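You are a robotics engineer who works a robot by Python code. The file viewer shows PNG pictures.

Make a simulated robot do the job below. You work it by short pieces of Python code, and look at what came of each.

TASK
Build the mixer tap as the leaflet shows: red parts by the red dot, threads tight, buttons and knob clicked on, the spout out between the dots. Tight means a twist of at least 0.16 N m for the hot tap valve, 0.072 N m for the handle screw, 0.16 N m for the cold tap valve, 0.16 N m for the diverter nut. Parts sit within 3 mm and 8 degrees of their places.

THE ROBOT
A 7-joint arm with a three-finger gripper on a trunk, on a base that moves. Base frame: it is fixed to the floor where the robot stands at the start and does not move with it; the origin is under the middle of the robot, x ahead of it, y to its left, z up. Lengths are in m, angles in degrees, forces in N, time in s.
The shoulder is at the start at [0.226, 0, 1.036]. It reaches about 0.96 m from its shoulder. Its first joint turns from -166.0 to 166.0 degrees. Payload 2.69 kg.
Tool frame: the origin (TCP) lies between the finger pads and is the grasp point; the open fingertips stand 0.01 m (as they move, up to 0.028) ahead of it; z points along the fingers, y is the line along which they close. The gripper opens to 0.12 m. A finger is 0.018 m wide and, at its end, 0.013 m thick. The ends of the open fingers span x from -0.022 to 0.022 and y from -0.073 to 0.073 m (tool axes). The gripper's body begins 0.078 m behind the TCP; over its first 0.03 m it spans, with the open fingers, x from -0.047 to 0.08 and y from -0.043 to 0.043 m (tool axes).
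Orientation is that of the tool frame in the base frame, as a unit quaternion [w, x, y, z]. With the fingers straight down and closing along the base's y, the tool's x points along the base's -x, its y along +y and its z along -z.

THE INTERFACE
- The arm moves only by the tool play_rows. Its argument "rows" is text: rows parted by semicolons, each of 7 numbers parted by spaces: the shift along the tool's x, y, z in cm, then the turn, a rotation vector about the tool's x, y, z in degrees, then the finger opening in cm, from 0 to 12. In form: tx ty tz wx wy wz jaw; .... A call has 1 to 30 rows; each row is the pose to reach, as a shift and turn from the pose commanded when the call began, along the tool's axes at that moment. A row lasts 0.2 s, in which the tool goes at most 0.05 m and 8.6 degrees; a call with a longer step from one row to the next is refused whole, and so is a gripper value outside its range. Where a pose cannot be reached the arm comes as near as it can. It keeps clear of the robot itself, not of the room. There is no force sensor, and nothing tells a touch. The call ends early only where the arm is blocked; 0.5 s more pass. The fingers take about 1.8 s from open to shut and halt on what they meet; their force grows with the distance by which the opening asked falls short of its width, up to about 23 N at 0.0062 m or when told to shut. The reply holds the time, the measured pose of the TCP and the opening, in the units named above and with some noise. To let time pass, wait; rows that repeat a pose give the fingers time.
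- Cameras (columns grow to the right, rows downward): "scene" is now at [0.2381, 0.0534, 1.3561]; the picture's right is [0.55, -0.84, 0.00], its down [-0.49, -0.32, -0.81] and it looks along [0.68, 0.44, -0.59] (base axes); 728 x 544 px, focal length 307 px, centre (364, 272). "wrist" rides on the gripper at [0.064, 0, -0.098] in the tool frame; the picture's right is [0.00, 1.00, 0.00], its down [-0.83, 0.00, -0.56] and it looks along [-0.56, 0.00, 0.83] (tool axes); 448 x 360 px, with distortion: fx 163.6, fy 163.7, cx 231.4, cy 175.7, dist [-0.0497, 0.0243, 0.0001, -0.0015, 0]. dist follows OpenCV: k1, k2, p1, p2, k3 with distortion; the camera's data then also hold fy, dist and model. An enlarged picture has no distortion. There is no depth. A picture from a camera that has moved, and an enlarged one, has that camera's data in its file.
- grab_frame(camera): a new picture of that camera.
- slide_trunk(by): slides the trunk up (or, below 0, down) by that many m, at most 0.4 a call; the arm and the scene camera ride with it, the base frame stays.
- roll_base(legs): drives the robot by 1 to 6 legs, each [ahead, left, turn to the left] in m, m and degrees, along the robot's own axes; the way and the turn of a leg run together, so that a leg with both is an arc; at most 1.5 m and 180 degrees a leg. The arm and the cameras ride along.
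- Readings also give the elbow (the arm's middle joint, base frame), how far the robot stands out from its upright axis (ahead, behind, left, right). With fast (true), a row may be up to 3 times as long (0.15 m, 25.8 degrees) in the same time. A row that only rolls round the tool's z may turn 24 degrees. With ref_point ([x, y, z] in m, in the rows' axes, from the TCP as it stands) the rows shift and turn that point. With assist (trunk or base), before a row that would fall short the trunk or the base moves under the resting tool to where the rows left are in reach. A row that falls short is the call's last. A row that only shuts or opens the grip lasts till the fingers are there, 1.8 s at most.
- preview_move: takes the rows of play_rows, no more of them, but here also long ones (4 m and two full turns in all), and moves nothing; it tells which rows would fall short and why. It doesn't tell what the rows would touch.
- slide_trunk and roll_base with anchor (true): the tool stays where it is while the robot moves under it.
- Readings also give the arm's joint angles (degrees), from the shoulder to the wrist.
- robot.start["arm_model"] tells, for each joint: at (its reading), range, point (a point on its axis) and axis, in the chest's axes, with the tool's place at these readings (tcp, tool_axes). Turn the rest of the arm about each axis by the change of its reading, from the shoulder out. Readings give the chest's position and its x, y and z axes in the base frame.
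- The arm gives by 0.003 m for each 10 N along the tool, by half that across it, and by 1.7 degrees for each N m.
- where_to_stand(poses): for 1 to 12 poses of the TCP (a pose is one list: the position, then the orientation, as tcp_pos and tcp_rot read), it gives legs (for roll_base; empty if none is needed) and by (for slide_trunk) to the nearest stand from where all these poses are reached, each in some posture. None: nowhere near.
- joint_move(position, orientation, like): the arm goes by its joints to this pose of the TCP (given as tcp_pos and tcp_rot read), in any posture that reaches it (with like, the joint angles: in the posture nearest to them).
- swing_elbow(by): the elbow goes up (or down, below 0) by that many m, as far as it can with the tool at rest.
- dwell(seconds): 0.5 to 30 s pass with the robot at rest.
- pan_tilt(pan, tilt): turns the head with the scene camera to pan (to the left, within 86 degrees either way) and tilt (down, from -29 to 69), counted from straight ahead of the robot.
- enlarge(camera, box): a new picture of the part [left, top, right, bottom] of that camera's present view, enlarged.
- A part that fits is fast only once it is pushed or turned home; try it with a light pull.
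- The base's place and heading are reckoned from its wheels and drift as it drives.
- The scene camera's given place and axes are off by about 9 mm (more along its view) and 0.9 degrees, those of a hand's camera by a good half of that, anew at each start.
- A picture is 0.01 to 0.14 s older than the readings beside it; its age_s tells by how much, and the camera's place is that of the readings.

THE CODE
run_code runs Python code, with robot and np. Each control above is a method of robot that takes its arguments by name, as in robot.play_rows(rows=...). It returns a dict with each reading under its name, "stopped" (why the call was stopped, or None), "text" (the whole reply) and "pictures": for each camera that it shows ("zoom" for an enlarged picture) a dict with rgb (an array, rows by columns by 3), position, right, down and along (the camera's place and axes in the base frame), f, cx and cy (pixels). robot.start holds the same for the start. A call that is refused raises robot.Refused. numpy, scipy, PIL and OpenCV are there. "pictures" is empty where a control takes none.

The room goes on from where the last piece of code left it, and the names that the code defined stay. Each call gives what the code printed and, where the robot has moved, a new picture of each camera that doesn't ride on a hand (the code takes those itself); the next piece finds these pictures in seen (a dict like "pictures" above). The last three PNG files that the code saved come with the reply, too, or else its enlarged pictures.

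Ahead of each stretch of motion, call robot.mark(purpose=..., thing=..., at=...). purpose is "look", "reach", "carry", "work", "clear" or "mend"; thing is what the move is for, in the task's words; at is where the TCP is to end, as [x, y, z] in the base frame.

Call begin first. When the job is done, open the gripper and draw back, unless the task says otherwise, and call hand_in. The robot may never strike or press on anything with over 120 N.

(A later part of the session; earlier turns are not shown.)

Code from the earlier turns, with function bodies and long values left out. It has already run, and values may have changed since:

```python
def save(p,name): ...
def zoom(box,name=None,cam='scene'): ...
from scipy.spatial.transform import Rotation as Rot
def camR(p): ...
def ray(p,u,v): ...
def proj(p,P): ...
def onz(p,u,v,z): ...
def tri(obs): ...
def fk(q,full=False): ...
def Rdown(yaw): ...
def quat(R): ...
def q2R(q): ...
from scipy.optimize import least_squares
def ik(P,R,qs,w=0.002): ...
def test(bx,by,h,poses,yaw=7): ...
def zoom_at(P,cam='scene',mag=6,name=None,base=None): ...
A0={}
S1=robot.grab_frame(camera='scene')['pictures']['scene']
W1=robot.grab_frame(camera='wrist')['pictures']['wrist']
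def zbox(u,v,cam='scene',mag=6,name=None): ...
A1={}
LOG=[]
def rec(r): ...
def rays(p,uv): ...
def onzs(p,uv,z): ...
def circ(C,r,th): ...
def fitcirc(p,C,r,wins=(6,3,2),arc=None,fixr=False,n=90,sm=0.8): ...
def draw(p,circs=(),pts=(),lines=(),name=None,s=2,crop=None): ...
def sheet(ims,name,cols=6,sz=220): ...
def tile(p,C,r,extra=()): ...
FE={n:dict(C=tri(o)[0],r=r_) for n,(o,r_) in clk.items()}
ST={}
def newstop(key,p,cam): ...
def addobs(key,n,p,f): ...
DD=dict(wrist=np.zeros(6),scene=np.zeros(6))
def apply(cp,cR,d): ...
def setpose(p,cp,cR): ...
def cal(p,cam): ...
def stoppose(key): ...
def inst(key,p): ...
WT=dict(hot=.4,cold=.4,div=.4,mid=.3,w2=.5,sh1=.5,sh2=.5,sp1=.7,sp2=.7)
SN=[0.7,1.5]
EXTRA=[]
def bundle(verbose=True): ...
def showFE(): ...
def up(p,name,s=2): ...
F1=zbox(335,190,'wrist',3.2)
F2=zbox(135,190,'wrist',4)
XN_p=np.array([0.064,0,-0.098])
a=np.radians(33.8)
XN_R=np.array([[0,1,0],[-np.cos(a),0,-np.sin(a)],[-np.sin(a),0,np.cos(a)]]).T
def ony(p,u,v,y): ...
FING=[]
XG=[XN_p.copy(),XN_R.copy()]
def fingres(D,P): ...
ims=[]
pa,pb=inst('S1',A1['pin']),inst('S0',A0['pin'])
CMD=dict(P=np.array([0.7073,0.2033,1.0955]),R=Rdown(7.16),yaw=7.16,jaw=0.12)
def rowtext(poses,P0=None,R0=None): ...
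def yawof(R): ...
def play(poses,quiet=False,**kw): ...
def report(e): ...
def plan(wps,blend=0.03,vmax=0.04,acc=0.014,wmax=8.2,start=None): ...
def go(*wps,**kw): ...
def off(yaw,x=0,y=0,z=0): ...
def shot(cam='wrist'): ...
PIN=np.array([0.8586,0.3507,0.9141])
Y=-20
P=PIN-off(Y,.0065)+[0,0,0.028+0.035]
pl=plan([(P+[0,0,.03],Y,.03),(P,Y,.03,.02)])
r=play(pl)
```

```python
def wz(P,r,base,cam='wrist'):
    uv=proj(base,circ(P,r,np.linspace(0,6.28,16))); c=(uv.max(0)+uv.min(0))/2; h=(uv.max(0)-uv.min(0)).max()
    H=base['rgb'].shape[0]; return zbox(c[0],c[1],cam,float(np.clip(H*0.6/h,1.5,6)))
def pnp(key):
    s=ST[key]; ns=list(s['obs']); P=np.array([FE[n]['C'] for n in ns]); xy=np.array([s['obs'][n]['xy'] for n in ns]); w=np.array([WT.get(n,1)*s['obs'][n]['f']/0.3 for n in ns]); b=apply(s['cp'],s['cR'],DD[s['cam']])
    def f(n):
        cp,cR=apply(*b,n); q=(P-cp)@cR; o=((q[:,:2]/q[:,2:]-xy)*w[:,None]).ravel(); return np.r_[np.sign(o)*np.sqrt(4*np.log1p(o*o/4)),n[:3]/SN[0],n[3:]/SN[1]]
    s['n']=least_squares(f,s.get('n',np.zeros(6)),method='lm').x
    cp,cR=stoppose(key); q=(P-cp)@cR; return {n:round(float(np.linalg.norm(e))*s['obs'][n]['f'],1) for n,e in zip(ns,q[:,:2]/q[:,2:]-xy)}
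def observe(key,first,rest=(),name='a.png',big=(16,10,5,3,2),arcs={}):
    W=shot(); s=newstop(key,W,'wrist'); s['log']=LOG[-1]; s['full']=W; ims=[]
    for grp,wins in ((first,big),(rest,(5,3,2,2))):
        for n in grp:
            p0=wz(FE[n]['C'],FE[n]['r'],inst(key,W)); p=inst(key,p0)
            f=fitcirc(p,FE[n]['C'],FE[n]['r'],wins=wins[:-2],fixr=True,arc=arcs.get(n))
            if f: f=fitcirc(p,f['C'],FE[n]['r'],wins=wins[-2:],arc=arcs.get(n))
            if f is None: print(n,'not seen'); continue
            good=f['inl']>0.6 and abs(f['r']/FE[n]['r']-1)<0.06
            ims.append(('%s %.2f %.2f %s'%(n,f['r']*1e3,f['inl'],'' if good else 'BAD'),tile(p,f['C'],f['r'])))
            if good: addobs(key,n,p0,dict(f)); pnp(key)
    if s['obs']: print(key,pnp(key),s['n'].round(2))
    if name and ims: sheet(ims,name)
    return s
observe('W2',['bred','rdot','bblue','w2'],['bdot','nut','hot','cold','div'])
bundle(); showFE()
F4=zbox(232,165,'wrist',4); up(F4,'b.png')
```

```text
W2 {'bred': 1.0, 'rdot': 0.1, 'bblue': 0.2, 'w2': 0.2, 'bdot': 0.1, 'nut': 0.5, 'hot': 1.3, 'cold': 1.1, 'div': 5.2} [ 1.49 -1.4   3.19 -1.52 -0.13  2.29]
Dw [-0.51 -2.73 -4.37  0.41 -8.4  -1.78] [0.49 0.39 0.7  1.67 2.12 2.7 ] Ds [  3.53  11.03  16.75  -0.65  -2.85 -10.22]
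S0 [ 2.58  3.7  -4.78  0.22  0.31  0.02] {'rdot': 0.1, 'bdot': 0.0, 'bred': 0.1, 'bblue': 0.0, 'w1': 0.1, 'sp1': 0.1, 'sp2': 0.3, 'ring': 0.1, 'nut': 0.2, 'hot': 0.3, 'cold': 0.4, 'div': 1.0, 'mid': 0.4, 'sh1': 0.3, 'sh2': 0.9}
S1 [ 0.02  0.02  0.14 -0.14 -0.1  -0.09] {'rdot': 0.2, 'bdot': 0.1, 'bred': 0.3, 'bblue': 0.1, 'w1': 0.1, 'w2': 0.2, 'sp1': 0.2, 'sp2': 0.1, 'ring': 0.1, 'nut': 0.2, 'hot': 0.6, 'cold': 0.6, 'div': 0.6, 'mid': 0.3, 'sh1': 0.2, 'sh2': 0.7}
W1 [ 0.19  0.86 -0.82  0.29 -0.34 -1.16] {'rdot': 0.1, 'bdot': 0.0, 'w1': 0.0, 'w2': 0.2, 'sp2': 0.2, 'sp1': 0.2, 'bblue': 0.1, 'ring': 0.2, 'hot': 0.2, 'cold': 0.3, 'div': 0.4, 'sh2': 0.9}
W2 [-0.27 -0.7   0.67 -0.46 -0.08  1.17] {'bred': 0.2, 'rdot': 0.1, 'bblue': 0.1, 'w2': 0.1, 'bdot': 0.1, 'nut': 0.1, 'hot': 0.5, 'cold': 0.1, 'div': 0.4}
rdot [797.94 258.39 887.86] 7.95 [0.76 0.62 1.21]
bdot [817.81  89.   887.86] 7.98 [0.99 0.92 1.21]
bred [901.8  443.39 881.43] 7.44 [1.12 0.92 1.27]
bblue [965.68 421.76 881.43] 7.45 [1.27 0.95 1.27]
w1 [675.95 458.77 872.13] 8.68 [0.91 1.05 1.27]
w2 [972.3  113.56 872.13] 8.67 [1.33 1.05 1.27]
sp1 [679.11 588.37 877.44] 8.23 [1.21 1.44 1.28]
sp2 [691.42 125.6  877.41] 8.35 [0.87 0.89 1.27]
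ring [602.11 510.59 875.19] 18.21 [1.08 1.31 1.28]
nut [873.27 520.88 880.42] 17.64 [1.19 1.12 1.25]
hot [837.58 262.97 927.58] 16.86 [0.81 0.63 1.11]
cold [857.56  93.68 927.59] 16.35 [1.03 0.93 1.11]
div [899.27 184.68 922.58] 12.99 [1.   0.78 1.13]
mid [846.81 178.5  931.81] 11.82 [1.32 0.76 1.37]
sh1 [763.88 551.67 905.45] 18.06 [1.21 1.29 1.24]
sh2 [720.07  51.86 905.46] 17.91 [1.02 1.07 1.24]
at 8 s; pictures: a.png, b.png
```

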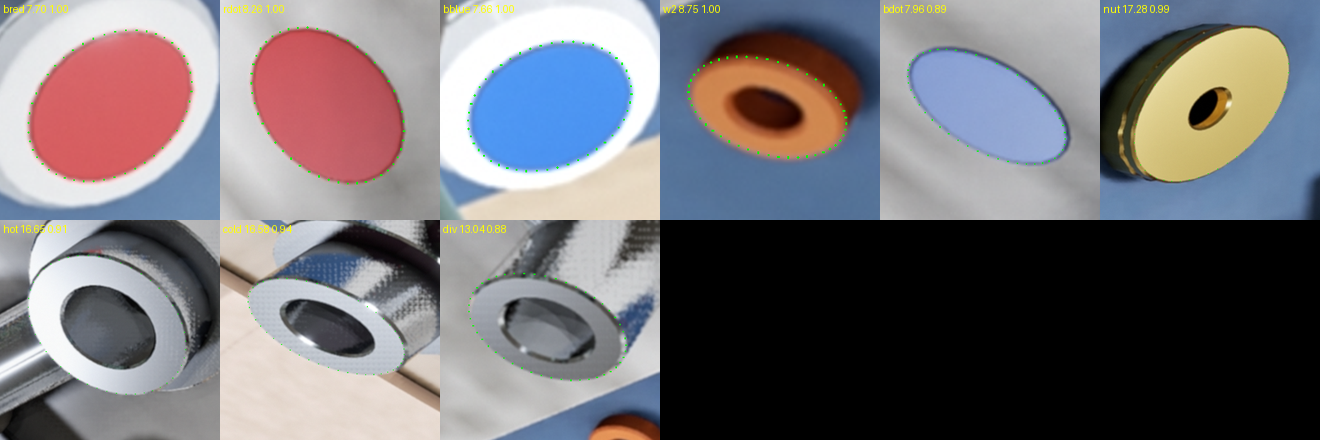

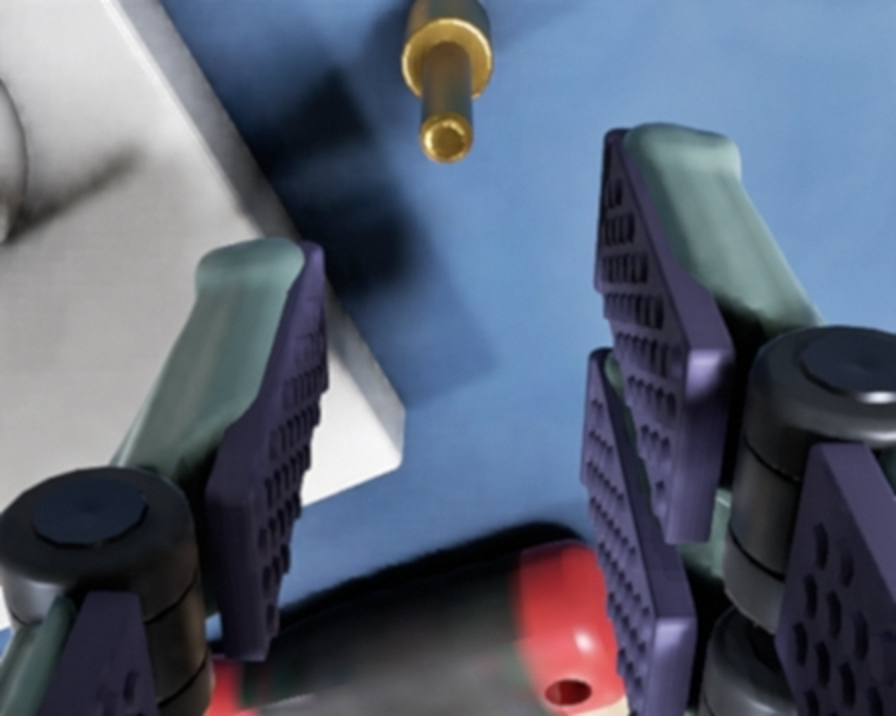

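```python
def XT(): return apply(XG[0],XG[1],DD['wrist'])
def intool(p): return setpose(p,*XT())
def toolpose(key):
    cp,cR=stoppose(key); xp,xR=XT(); R=cR@xR.T; return cp-R@xp,R
def onx(p,u,v,x):
    o,d=ray(p,u,v); return o+d*(x-o[0])/d[0]
for (u,v),x in (((605,130),21.7),((595,285),4.3),((590,351),-4.3),((581,478),-21.7),((323,246),8.7),((329,385),-8.7)): print((onx(intool(F4),u/2,v/2,x/1e3)*1e3).round(1))
def refit_r(n):
    rs=[]
    for k,s in ST.items():
        if n in s['obs'] and n in s['pics']:
            f=fitcirc(inst(k,s['pics'][n]),FE[n]['C'],FE[n]['r'],wins=(2,2))
            if f: rs.append(f['r'])
    FE[n]['r']=float(np.median(rs)); return np.round(np.array(rs)*1e3,2)
for n in FE: print(n,refit_r(n))
pa=inst('S1',A1['pin']); pw0=zbox(232,128,'wrist',6); pw=inst('W2',pw0)
top=tri([(pa,370+292/6,245+117/6),(inst('W2',F4),446/2,141/2)]); sh=tri([(pa,370+305/6,245+553/6),(inst('W2',F4),447/2,62/2)]); print(top,sh)
f=fitcirc(pw,sh[0],.0068,wins=(4,2,2)); print(f['C'],f['r']); f2=fitcirc(pw,top[0]-[0,0,.001],.0034,wins=(4,2,2)); print(f2['C'],f2['r']); draw(pw,[(f['C'],f['r']),(f2['C'],f2['r'])],name='a.png')
tp,tR=toolpose('W2'); print(tp-CMD['P'],Rot.from_matrix(tR@CMD['R'].T).as_rotvec(degrees=True),tR.T@(top[0]-tp))
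```

```text
[21.7 15.1 28.3]
[ 4.3 15.1 27.7]
[-4.3 15.1 28.2]
[-21.7  15.   27.7]
[  8.7 -14.6  28.3]
[ -8.7 -14.9  27.9]
rdot [7.93 7.94 7.95 8.02]
bdot [7.87 7.99 7.93 7.87]
bred [7.36 7.44 7.5 ]
bblue [7.35 7.46 7.4  7.48]
w1 [8.68 8.65 8.62]
w2 [8.69 8.6  8.69]
sp1 [8.23 8.16 8.17]
sp2 [8.44 8.34 8.33]
ring [18.2  18.07 18.05]
nut [17.67 17.61 17.09]
hot [16.87 16.89 16.83 16.87]
cold [16.94 16.38 16.85 16.4 ]
div [13.03 13.01 12.76 12.99]
mid [11.37 11.78]
sh1 [17.98 17.97]
sh2 [18.   17.96 18.  ]
(array([0.8566, 0.3495, 0.9183]), [0.0, 0.0]) (array([0.8565, 0.3495, 0.8863]), [0.1, 0.1])
[0.8569 0.3495 0.8863] 0.006643086775014417
[0.8566 0.3495 0.9173] 0.003424494478885861
[ 0.0014 -0.0009 -0.001 ] [0.1162 0.0259 0.4912] [ 0.0095 -0.0014  0.0578]
at 8 s; pictures: a.png
```

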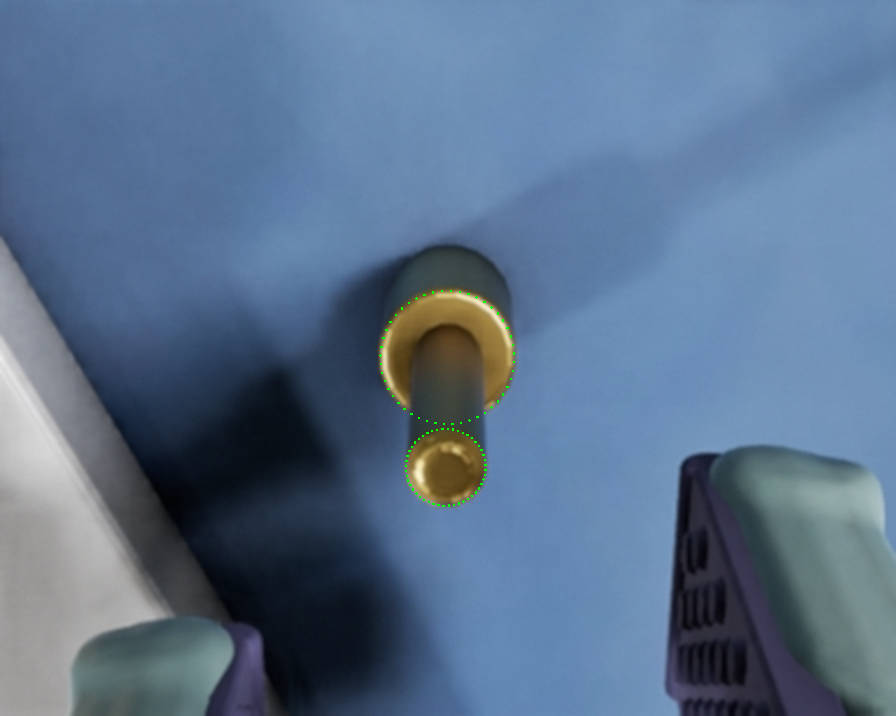

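```python
PIN=np.array([0.8567,0.3495,0.9183]); ERR=tp-CMD['P']
def jaw(j,n=1): return play([(CMD['P'],CMD['R'],j)]*n)
P=PIN-off(Y,.0065)+[0,0,0.0283-0.015]-ERR
pl=plan([(P+[0,0,.025],Y,.022,.02),(P,Y,.018,.012)])
r=play(pl+[(P,Rdown(Y),.002)]*2)
p=zbox(232,165,'wrist',5); up(p,'a.png'); zoom_at(PIN,name='b.png',base=inst('S1',S1));
```

```text
t 10.0 cmd [861.4 348.2 932.6] yaw -20.0 err [ 1.8 -0.5  0.4] camerr [ 1.8 -0.8 -0.4] rot [ 0.11 -0.01  0.18] w 7.2 q [  57.3  109.1  -83.7  108.2  -69.9   89.7 -100.7]
at 10 s; pictures: scene, a.png, b.png
```

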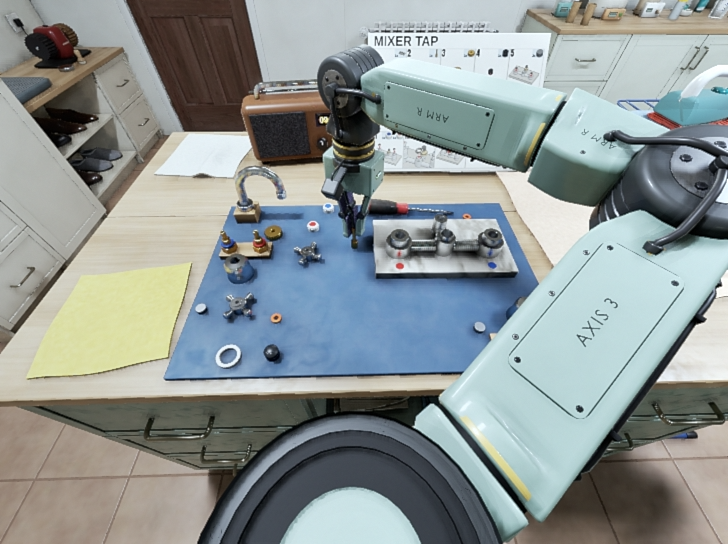

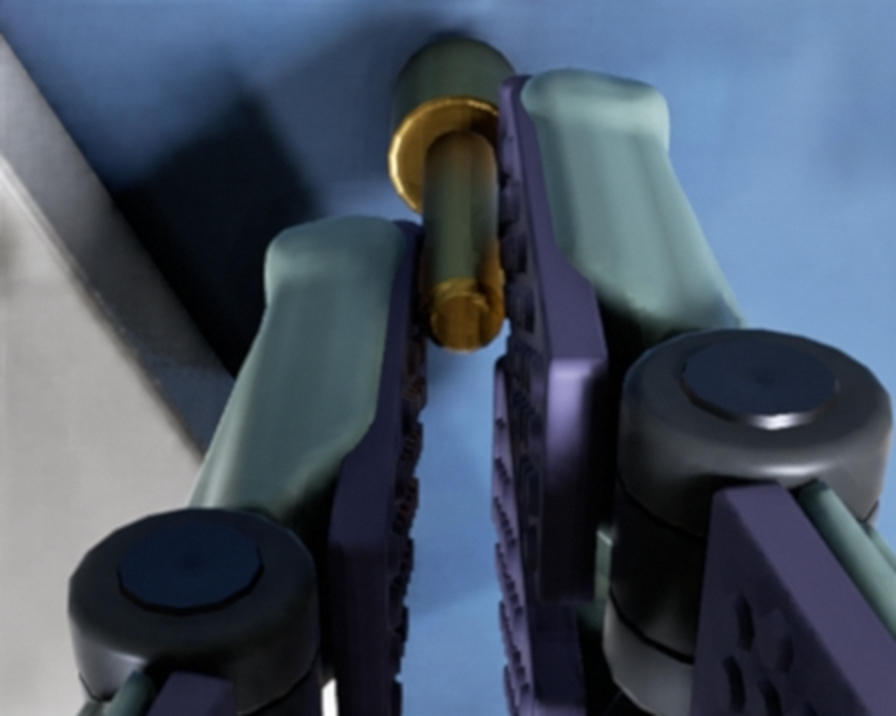

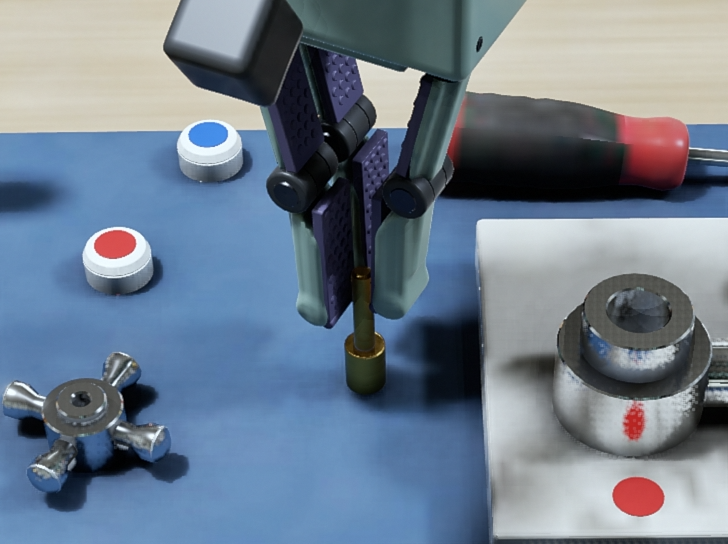

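```python
observe('W3',['bred','rdot'],['nut','hot'],name=None)
ERR=toolpose('W3')[0]-CMD['P']; print(ERR)
MAT=0.867
Pd=FE['div']['C']-off(Y,.0065)+[0,0,0.0645+0.007]-ERR
robot.mark(purpose='carry',thing='diverter pin',at=list(Pd-[0,0,.025]))
P=CMD['P'].copy()
r=go((np.r_[P[:2],1.02],Y,.002,.03),(np.r_[Pd[:2],1.02],Y,.002),(Pd,Y,.002,.012),blend=.025)
up(shot(),'w.png',3); zoom_at(FE['div']['C'],name='b.png',base=inst('S1',S1));
```

```text
W3 {'bred': 0.2, 'rdot': 0.1, 'nut': 0.2, 'hot': 1.4} [ 0.36 -0.87  0.05 -0.91 -1.52 -0.04]
[ 0.0013 -0.0005 -0.0008]
t 12.4 cmd [904.1 182.9 994.9] yaw -20.0 err [ 0.3 -1.7 -0.1] camerr [ 2.4 -1.1 -2.3] rot [-0.    0.14  0.18] w 7.2 q [  69.   108.5  -78.6   92.7  -70.6   99.9 -125.5]
at 12 s; pictures: scene, w.png, b.png
```

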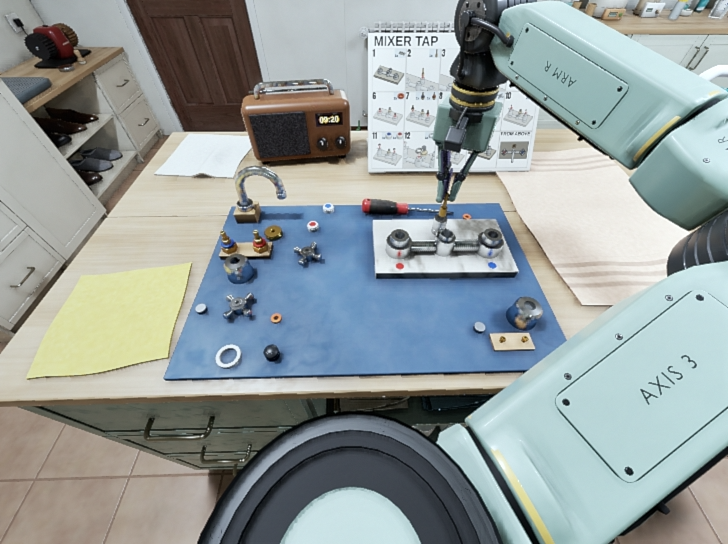

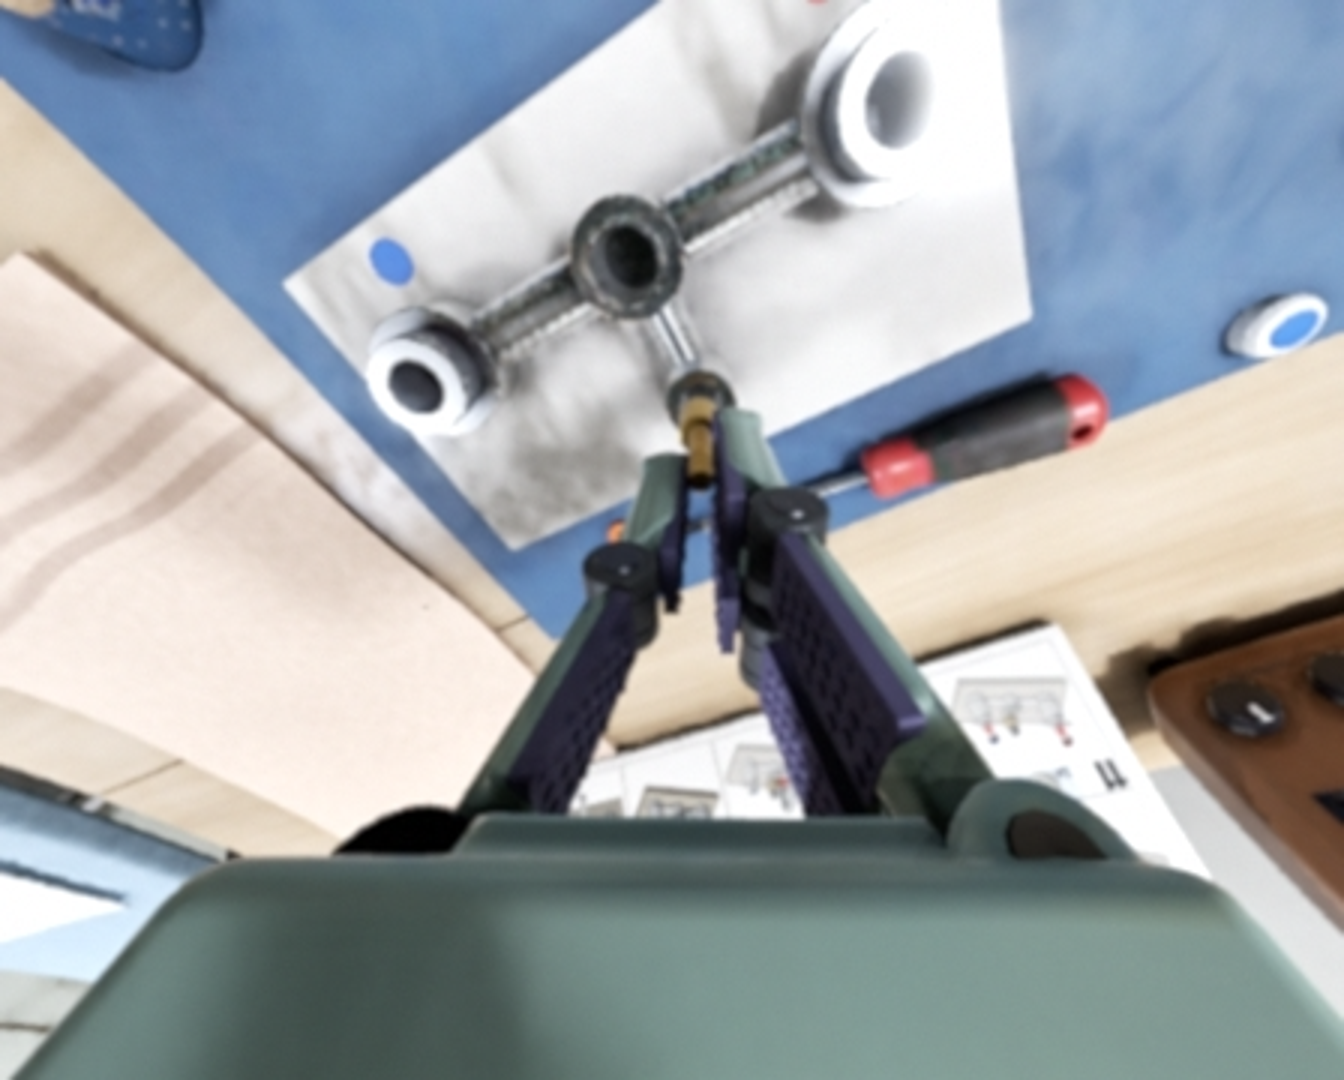

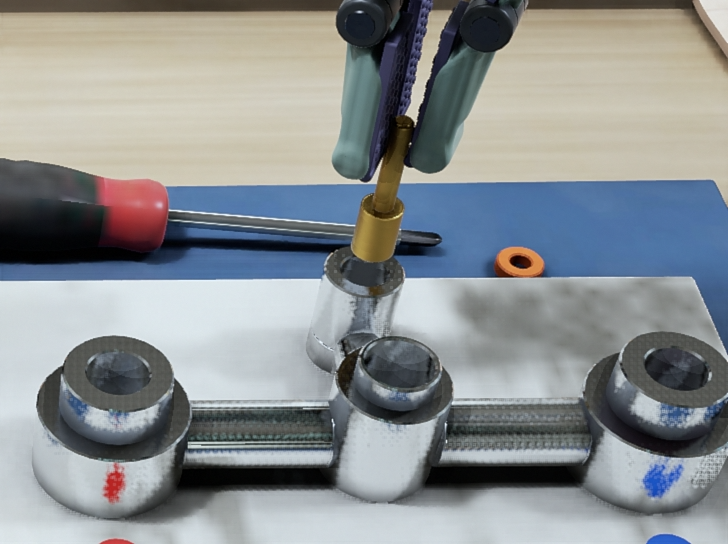

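```python
observe('W4',['bdot','bblue'],['cold','hot','mid','div'],arcs=dict(div=[(30,290)]))
def scheck(ns=('rdot','bdot','bblue','w1','ring','nut')):
    out={}
    for n in ns:
        p=inst('S1',zoom_at(FE[n]['C'],base=inst('S1',S1))); f=fitcirc(p,FE[n]['C'],FE[n]['r'],wins=(3,2,2))
        if f and f['inl']>.7: out[n]=(f['uv']-proj(p,FE[n]['C'])).round(1)
    return out
print(scheck())
def sz(P,mag=6): return inst('S1',zoom_at(P,base=inst('S1',S1),mag=mag))
def wzk(key,P,mag=6):
    u,v=proj(inst(key,ST[key]['full']),np.array(P)); return inst(key,zbox(u,v,'wrist',mag))
tp,tR=toolpose('W4'); print(tp-CMD['P'],Rot.from_matrix(tR@CMD['R'].T).as_rotvec(degrees=True))
B=tp+tR@[.0065,0,.0645]; print(B-FE['div']['C'])
cs=[(B,.0068),(B+[0,0,.019],.0068),(B+[0,0,.050],.0035),(FE['div']['C'],.013)]
ps,pw=sz(B),wzk('W4',B+[0,0,.015]); u,v=proj(ps,B+[0,0,.02])
draw(ps,cs,crop=[u-70,v-100,u+70,v+100],s=5,name='b.png'); draw(pw,cs,name='c.png',s=3);
```

```text
W4 {'bdot': 0.2, 'bblue': 0.1, 'cold': 0.8, 'hot': 1.6, 'div': 1.0} [-0.43  0.69 -1.73  0.67  0.66  0.89]
{'rdot': array([ 0.1, -0.4]), 'bdot': array([ 0.1, -0.3]), 'bblue': array([-0.4, -0.5]), 'w1': array([-0.4, -0.1]), 'ring': array([-0.7, -0.1]), 'nut': array([-0.3, -0.4])}
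[ 0.0019 -0.0013 -0.0006] [0.0684 0.1536 0.1543]
[ 0.0004 -0.0008  0.0073]
at 12 s; pictures: a.png, b.png, c.png
```

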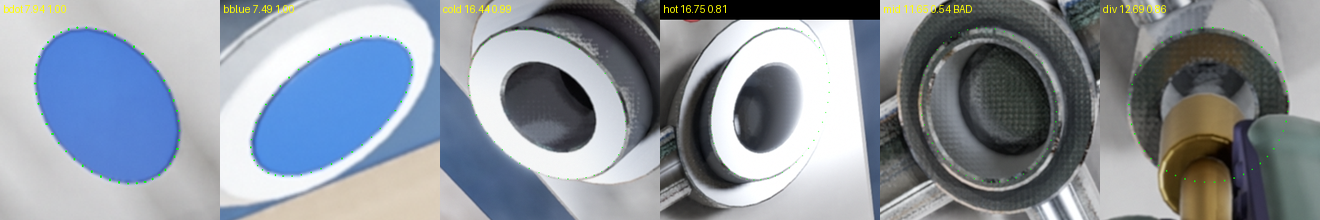

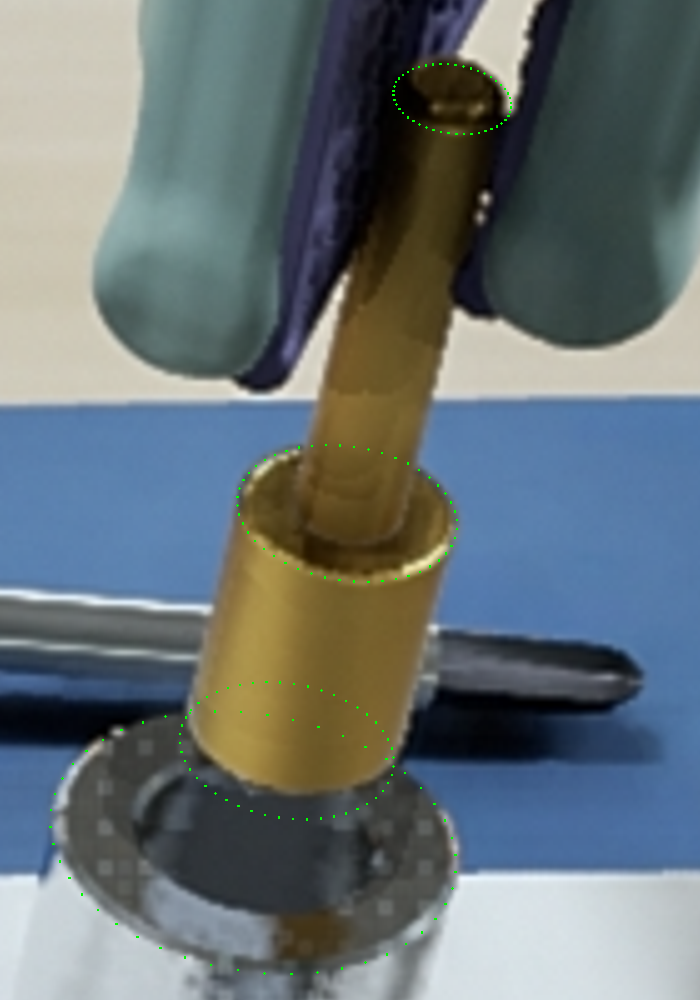

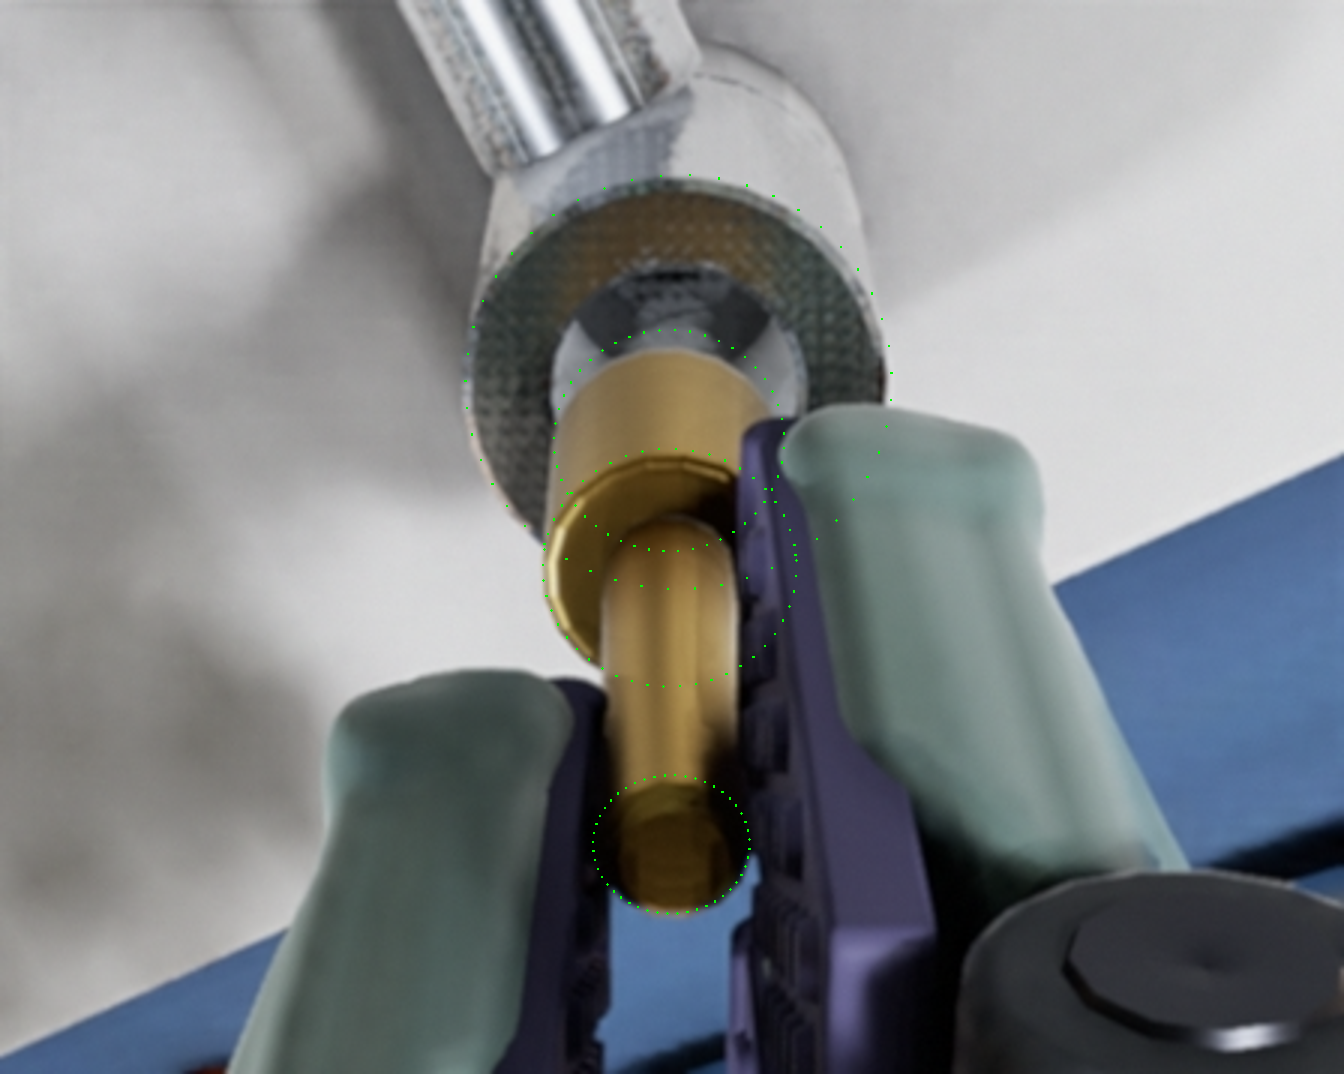

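```python
del ST['W4']['obs']['hot']
P=CMD['P']+[-.0006,.0007,0]
r=go((P-[0,0,.004],Y,.002,.005),(P-[0,0,.0303],Y,.002,.008))
observe('W5',['bdot','bblue'],['cold','div'],arcs=dict(div=[(60,240)]))
tp,tR=toolpose('W5'); print(tp-CMD['P'],Rot.from_matrix(tR@CMD['R'].T).as_rotvec(degrees=True))
B=tp+tR@[.0065,0,.0645]; print(B-FE['div']['C'])
cs=[(B+[0,0,.019],.0068),(B+[0,0,.050],.0035),(FE['div']['C'],.013)]
ps,pw=sz(B),wzk('W5',B+[0,0,.03]); u,v=proj(ps,B+[0,0,.03])
draw(ps,cs,crop=[u-70,v-70,u+70,v+70],s=5,name='b.png'); draw(pw,cs,name='c.png',s=2);
```

```text
t 13.7 cmd [903.5 183.6 964.6] yaw -20.0 err [-0.6 -1.8 -0.2] camerr [ 1.4 -0.5 -1. ] rot [0.05 0.06 0.05] w 7.2 q [  69.7  106.4  -80.5   95.5  -72.6   97.5 -124.3]
bblue not seen
W5 {'bdot': 0.2, 'cold': 0.6, 'div': 0.9} [-0.11  0.39 -1.2   0.08 -0.81 -2.7 ]
[ 0.001  -0.0005  0.0002] [-0.0622  0.1093  0.1543]
[-0.0011  0.0005 -0.0223]
at 14 s; pictures: scene, a.png, b.png, c.png
```

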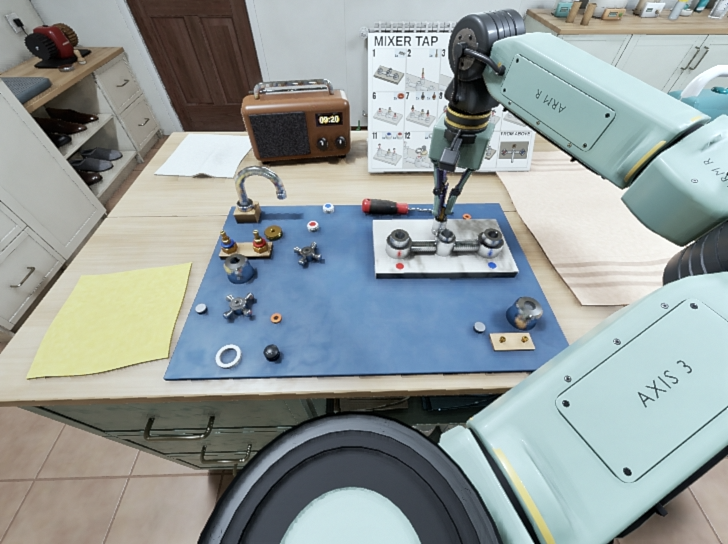

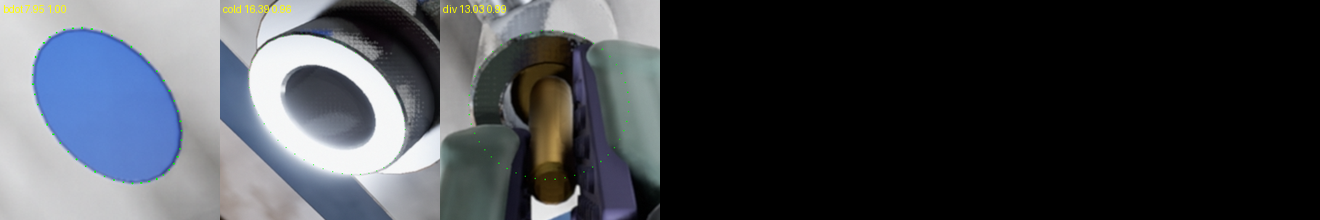

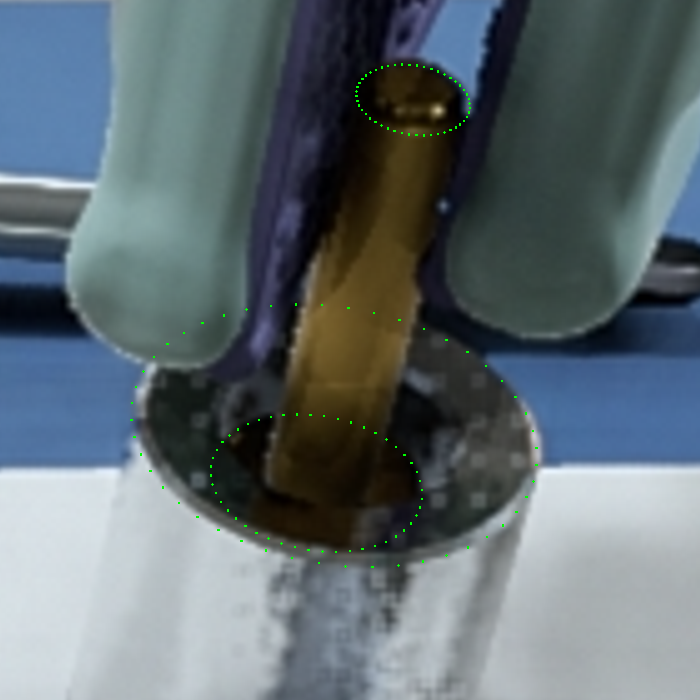

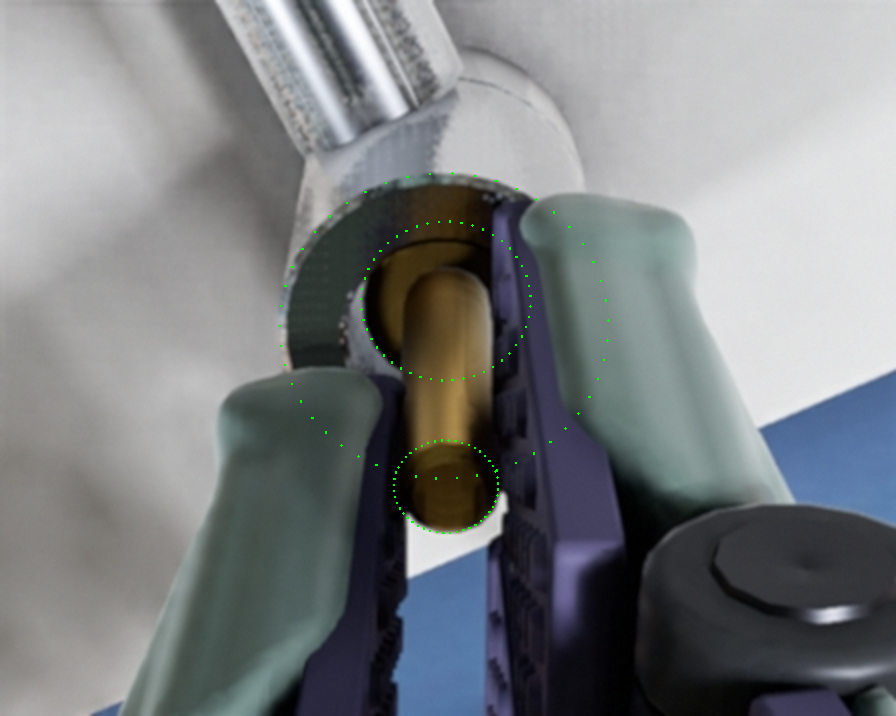

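```python
ps_prev=ps
robot.mark(purpose='work',thing='diverter pin',at=list(CMD['P']-[0,0,.004]))
r=go((CMD['P']+[.0003,0,-.004],Y,.002,.004))
observe('W6',['bdot'],['cold','div'],arcs=dict(div=[(60,240)]),name=None)
def terr(key):
    tp,tR=toolpose(key); L=ST[key]['log']; print(key,'tool-cmd',((tp-L['CP'])*1e3).round(2),Rot.from_matrix(tR@L['CR'].T).as_rotvec(degrees=True).round(2)); return tp,tR
tp,tR=terr('W6')
B=tp+tR@[.0065,0,.0645]; print(B-FE['div']['C'])
cs=[(B+[0,0,.019],.0068),(B+[0,0,.050],.0035),(FE['div']['C'],.013)]
ps,pw=sz(B),wzk('W6',B+[0,0,.03]); u,v=proj(ps,B+[0,0,.03])
draw(ps,cs,crop=[u-70,v-70,u+70,v+70],s=5,name='b.png'); draw(pw,cs,name='c.png',s=2);
```

```text
t 14.4 cmd [903.8 183.6 960.6] yaw -20.0 err [-0.3 -0.1  2.5] camerr [ 1.4 -0.8  1.2] rot [ 0.09 -0.01  0.15] w 7.2 q [  69.5  106.1  -80.7   95.5  -72.9   97.3 -124.3]
W6 {'bdot': 0.2, 'cold': 1.4, 'div': 0.4} [ 0.48  0.09 -0.53  0.55 -0.37 -1.73]
W6 tool-cmd [ 1.33 -0.29  1.64] [0.03 0.04 0.22]
[-0.0003  0.0009 -0.0248]
at 14 s; pictures: scene, b.png, c.png
```

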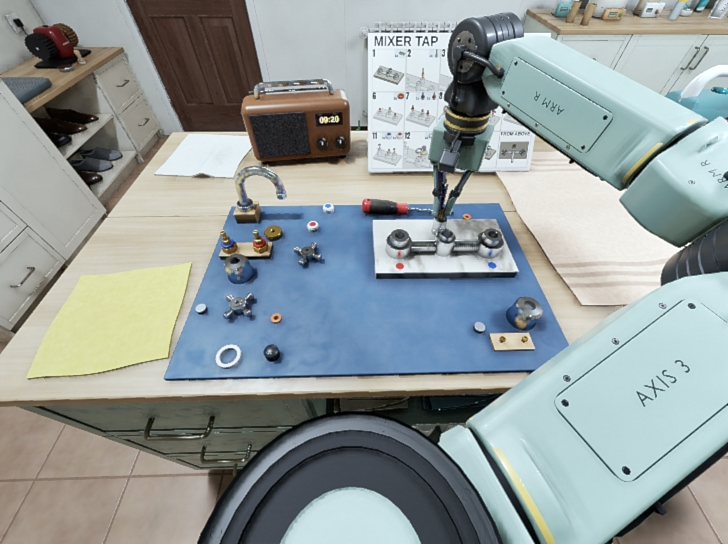

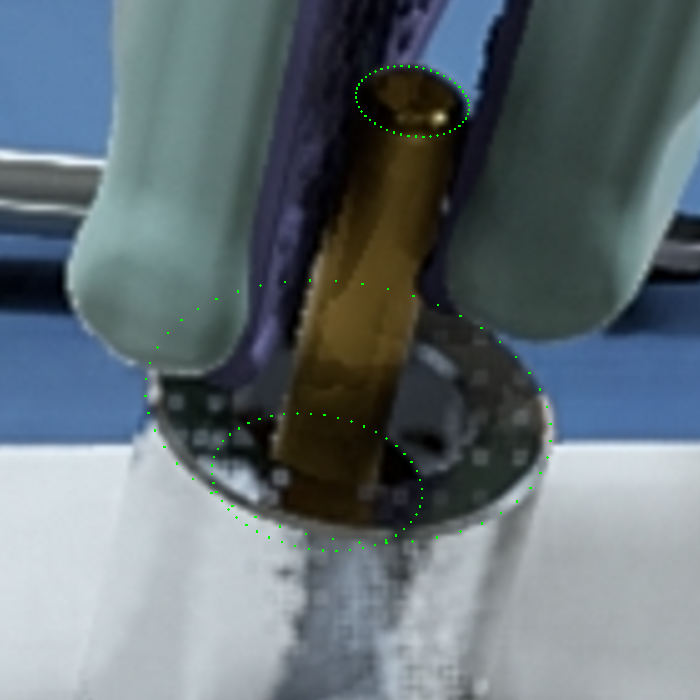

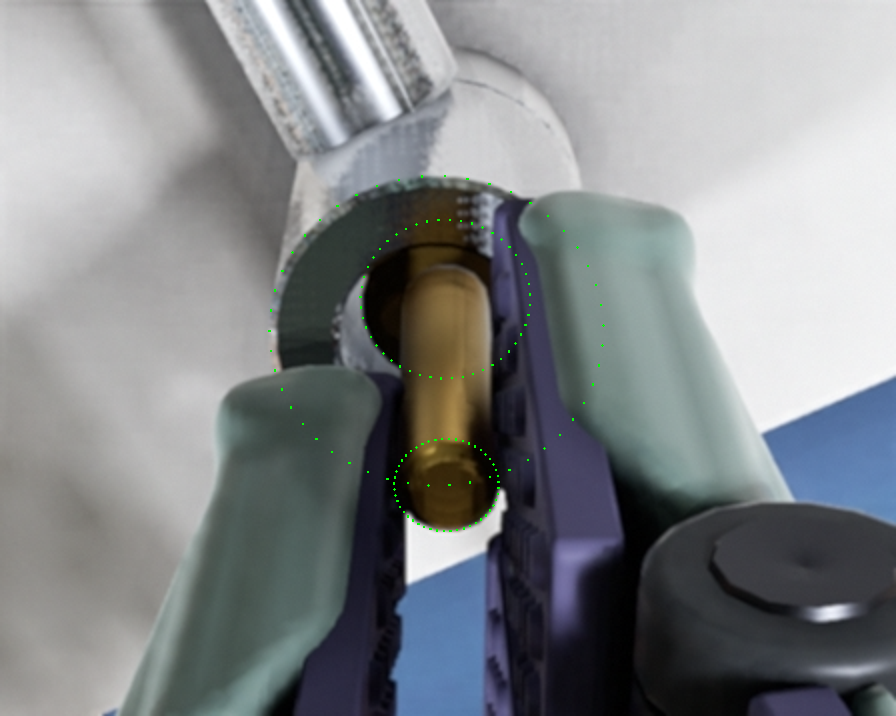

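```python
bundle(False); print(DD); showFE()
a1,a0=inst('S1',A1['spout']),inst('S0',A0['spout']); v1,v0=inst('S1',A1['valves']),inst('S0',A0['valves'])
for n,o in dict(collar_top=[(a1,213,290),(a0,306,305)],aer_top=[(a1,430,226),(a0,446,288)],aer_bot=[(a1,436,254),(a0,447,310)],apex=[(a1,278,95),(a0,358,177)],blk_fl=[(a1,146,359),(a0,250,336)],blk_fr=[(a1,272,358),(a0,324,362)],blk_br=[(a1,296,282),(a0,364,315)],blk_frb=[(a1,290,412),(a0,326,394)],
   vb_top=[(v1,110,164),(v0,247,159)],vr_top=[(v1,307,161),(v0,357,187)],vblk_fr=[(v1,391,303),(v0,378,293)],vblk_br=[(v1,410,226),(v0,414,263)],vblk_frb=[(v1,398,329),(v0,378,317)]).items():
    P,e=tri(o); print(n,(P*1e3).round(1),e)
```

```text
{'wrist': array([-0.466 , -2.7502, -4.4185,  0.3   , -8.8323, -1.9952]), 'scene': array([ 3.682 , 11.2254, 17.0903, -0.6246, -2.9164, -9.9011])}
rdot [798.18 258.26 887.29] 7.94 [0.56 0.48 0.87]
bdot [818.01  88.85 887.26] 7.9 [0.66 0.6  0.88]
bred [902.2  443.38 880.79] 7.44 [0.83 0.67 0.91]
bblue [966.16 421.73 880.78] 7.43 [0.9  0.66 0.92]
w1 [676.22 458.81 871.54] 8.65 [0.81 0.89 0.92]
w2 [972.57 113.35 871.55] 8.69 [0.85 0.66 0.92]
sp1 [679.44 588.52 876.84] 8.17 [1.04 1.15 0.93]
sp2 [691.57 125.47 876.81] 8.34 [0.67 0.69 0.93]
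ring [602.36 510.69 874.59] 18.07 [0.96 1.09 0.94]
nut [873.6  520.87 879.95] 17.61 [0.93 0.84 0.9 ]
hot [837.85 262.89 926.96] 16.87 [0.57 0.46 0.82]
cold [857.79  93.35 926.98] 16.62 [0.65 0.59 0.82]
div [899.51 184.46 922.02] 13.0 [0.62 0.47 0.83]
mid [847.07 178.32 931.21] 11.57 [1.14 0.54 1.15]
sh1 [764.27 551.78 904.85] 17.98 [1.05 1.04 0.95]
sh2 [720.21  51.68 904.85] 18.0 [0.76 0.77 0.95]
collar_top [928.1 593.6 903.4] [0.4, 0.4]
aer_top [932.8 509.4 934. ] [0.0, 0.0]
aer_bot [935.8 510.9 920.3] [0.1, 0.1]
apex [901.8 536.  998.3] [2.9, 2.9]
blk_fl [906.2 614.6 888.6] [0.2, 0.2]
blk_fr [921.6 577.2 878.5] [1.3, 1.3]
blk_br [946.6 570.8 895.8] [0.5, 0.5]
blk_frb [907.6 567.7 867.7] [0.5, 0.5]
vb_top [814.6 588.3 924.9] [0.1, 0.1]
vr_top [822.2 528.6 925. ] [0.1, 0.1]
vblk_fr [802.9 504.9 885.3] [0.9, 0.9]
vblk_br [840.8 511.7 880.6] [0.0, 0.0]
vblk_frb [804.4 506.7 870.9] [0.7, 0.7]
at 14 s; pictures: none, as the robot has not moved
```

```python
w2=inst('W2',ST['W2']['full']); w1=inst('W1',W1)
print('aer',tri([(a1,436,254),(a0,447,310),(w2,1182/3,472/3)]), tri([(a1,430,226),(a0,446,288),(w2,1222/3,483/3)]))
print('blk corner',tri([(a1,290,412),(a0,326,394),(w2,1252/3,312/3)]),tri([(a1,272,358),(a0,324,362),(w2,1322/3,308/3)]))
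for n,(u,v) in dict(fl=(166,412),fr=(290,412),br=(311,335)).items(): print(n,onz(a1,u,v,.8665))
def onpl(p,u,v,P,n):
    o,d=ray(p,u,v); return o+d*((np.array(P)-o)@n)/(d@n)
nT=np.array([np.cos(np.radians(6.7)),np.sin(np.radians(6.7)),0]); sT=np.array([-nT[1],nT[0],0])
for u,v in [(213,290),(208,280),(180,165),(215,108),(278,95),(340,108),(400,165),(430,226),(436,254)]: print((u,v),(onpl(a1,u,v,[.927,.5936,0],nT)*1e3).round(1))
```

```text
aer (array([0.9369, 0.5111, 0.9191]), [0.4, 0.8, 1.1]) (array([0.9322, 0.5091, 0.9344]), [0.1, 0.1, 0.1])
blk corner (array([0.9102, 0.5693, 0.8655]), [0.6, 0.7, 0.4]) (array([0.9057, 0.5668, 0.8901]), [2.9, 2.1, 1.1])
fl [0.9035 0.6133 0.8665]
fr [0.9083 0.5686 0.8665]
br [0.9517 0.5748 0.8665]
(213, 290) [927.1 592.6 904.7]
(208, 280) [927.1 593.1 909. ]
(180, 165) [927.6 588.6 955.9]
(215, 108) [929.7 571.  977.2]
(278, 95) [932.2 549.5 981.8]
(340, 108) [934.4 530.8 976.9]
(400, 165) [936.1 516.1 955.4]
(430, 226) [936.7 511.1 931.1]
(436, 254) [936.7 511.3 919.5]
at 14 s; pictures: none, as the robot has not moved
```

```python
pt=inst('S1',A1['tap']); pw4=inst('W4',ST['W4']['full'])
def axisfit(p,C,r,wins=(4,2,2),arc=None,n=90):
    """circle on a known vertical axis: finds height and radius"""
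    C=np.array(C,float)
    f=fitcirc(p,C,r,wins=wins,arc=arc,n=n); o=np.array(p['position']); d=f['C']-o; t=((C-o)[:2]@d[:2])/(d[:2]@d[:2]); Q=o+t*d
    return Q,f['r']*t,f['inl']
M=(FE['hot']['C']+FE['cold']['C'])/2; print(M)
cs=[]
for C,r_ in ((np.r_[M[:2],.9225],.0195),(np.r_[M[:2],.931],.013),(np.r_[FE['hot']['C'][:2],.913],.025),(np.r_[FE['cold']['C'][:2],.913],.025)):
    Q,rr,i=axisfit(pt,C,r_,wins=(6,3,2),arc=[(60,310)]); print((Q*1e3).round(1),round(rr*1e3,2),i); cs.append((Q,rr))
draw(pt,cs,name='a.png'); zoom([455,140,520,189],'b.png'); zoom([460,196,540,256],'c.png');
```

```text
[0.8478 0.1781 0.927 ]
[847.8 178.  921.5] 17.73 0.7555555555555555
[847.9 178.2 929.7] 12.49 0.8333333333333334
[837.9 262.9 912.7] 23.84 0.8888888888888888
[857.8  93.3 912.2] 23.59 0.7666666666666667
at 14 s; pictures: a.png, b.png, c.png
```

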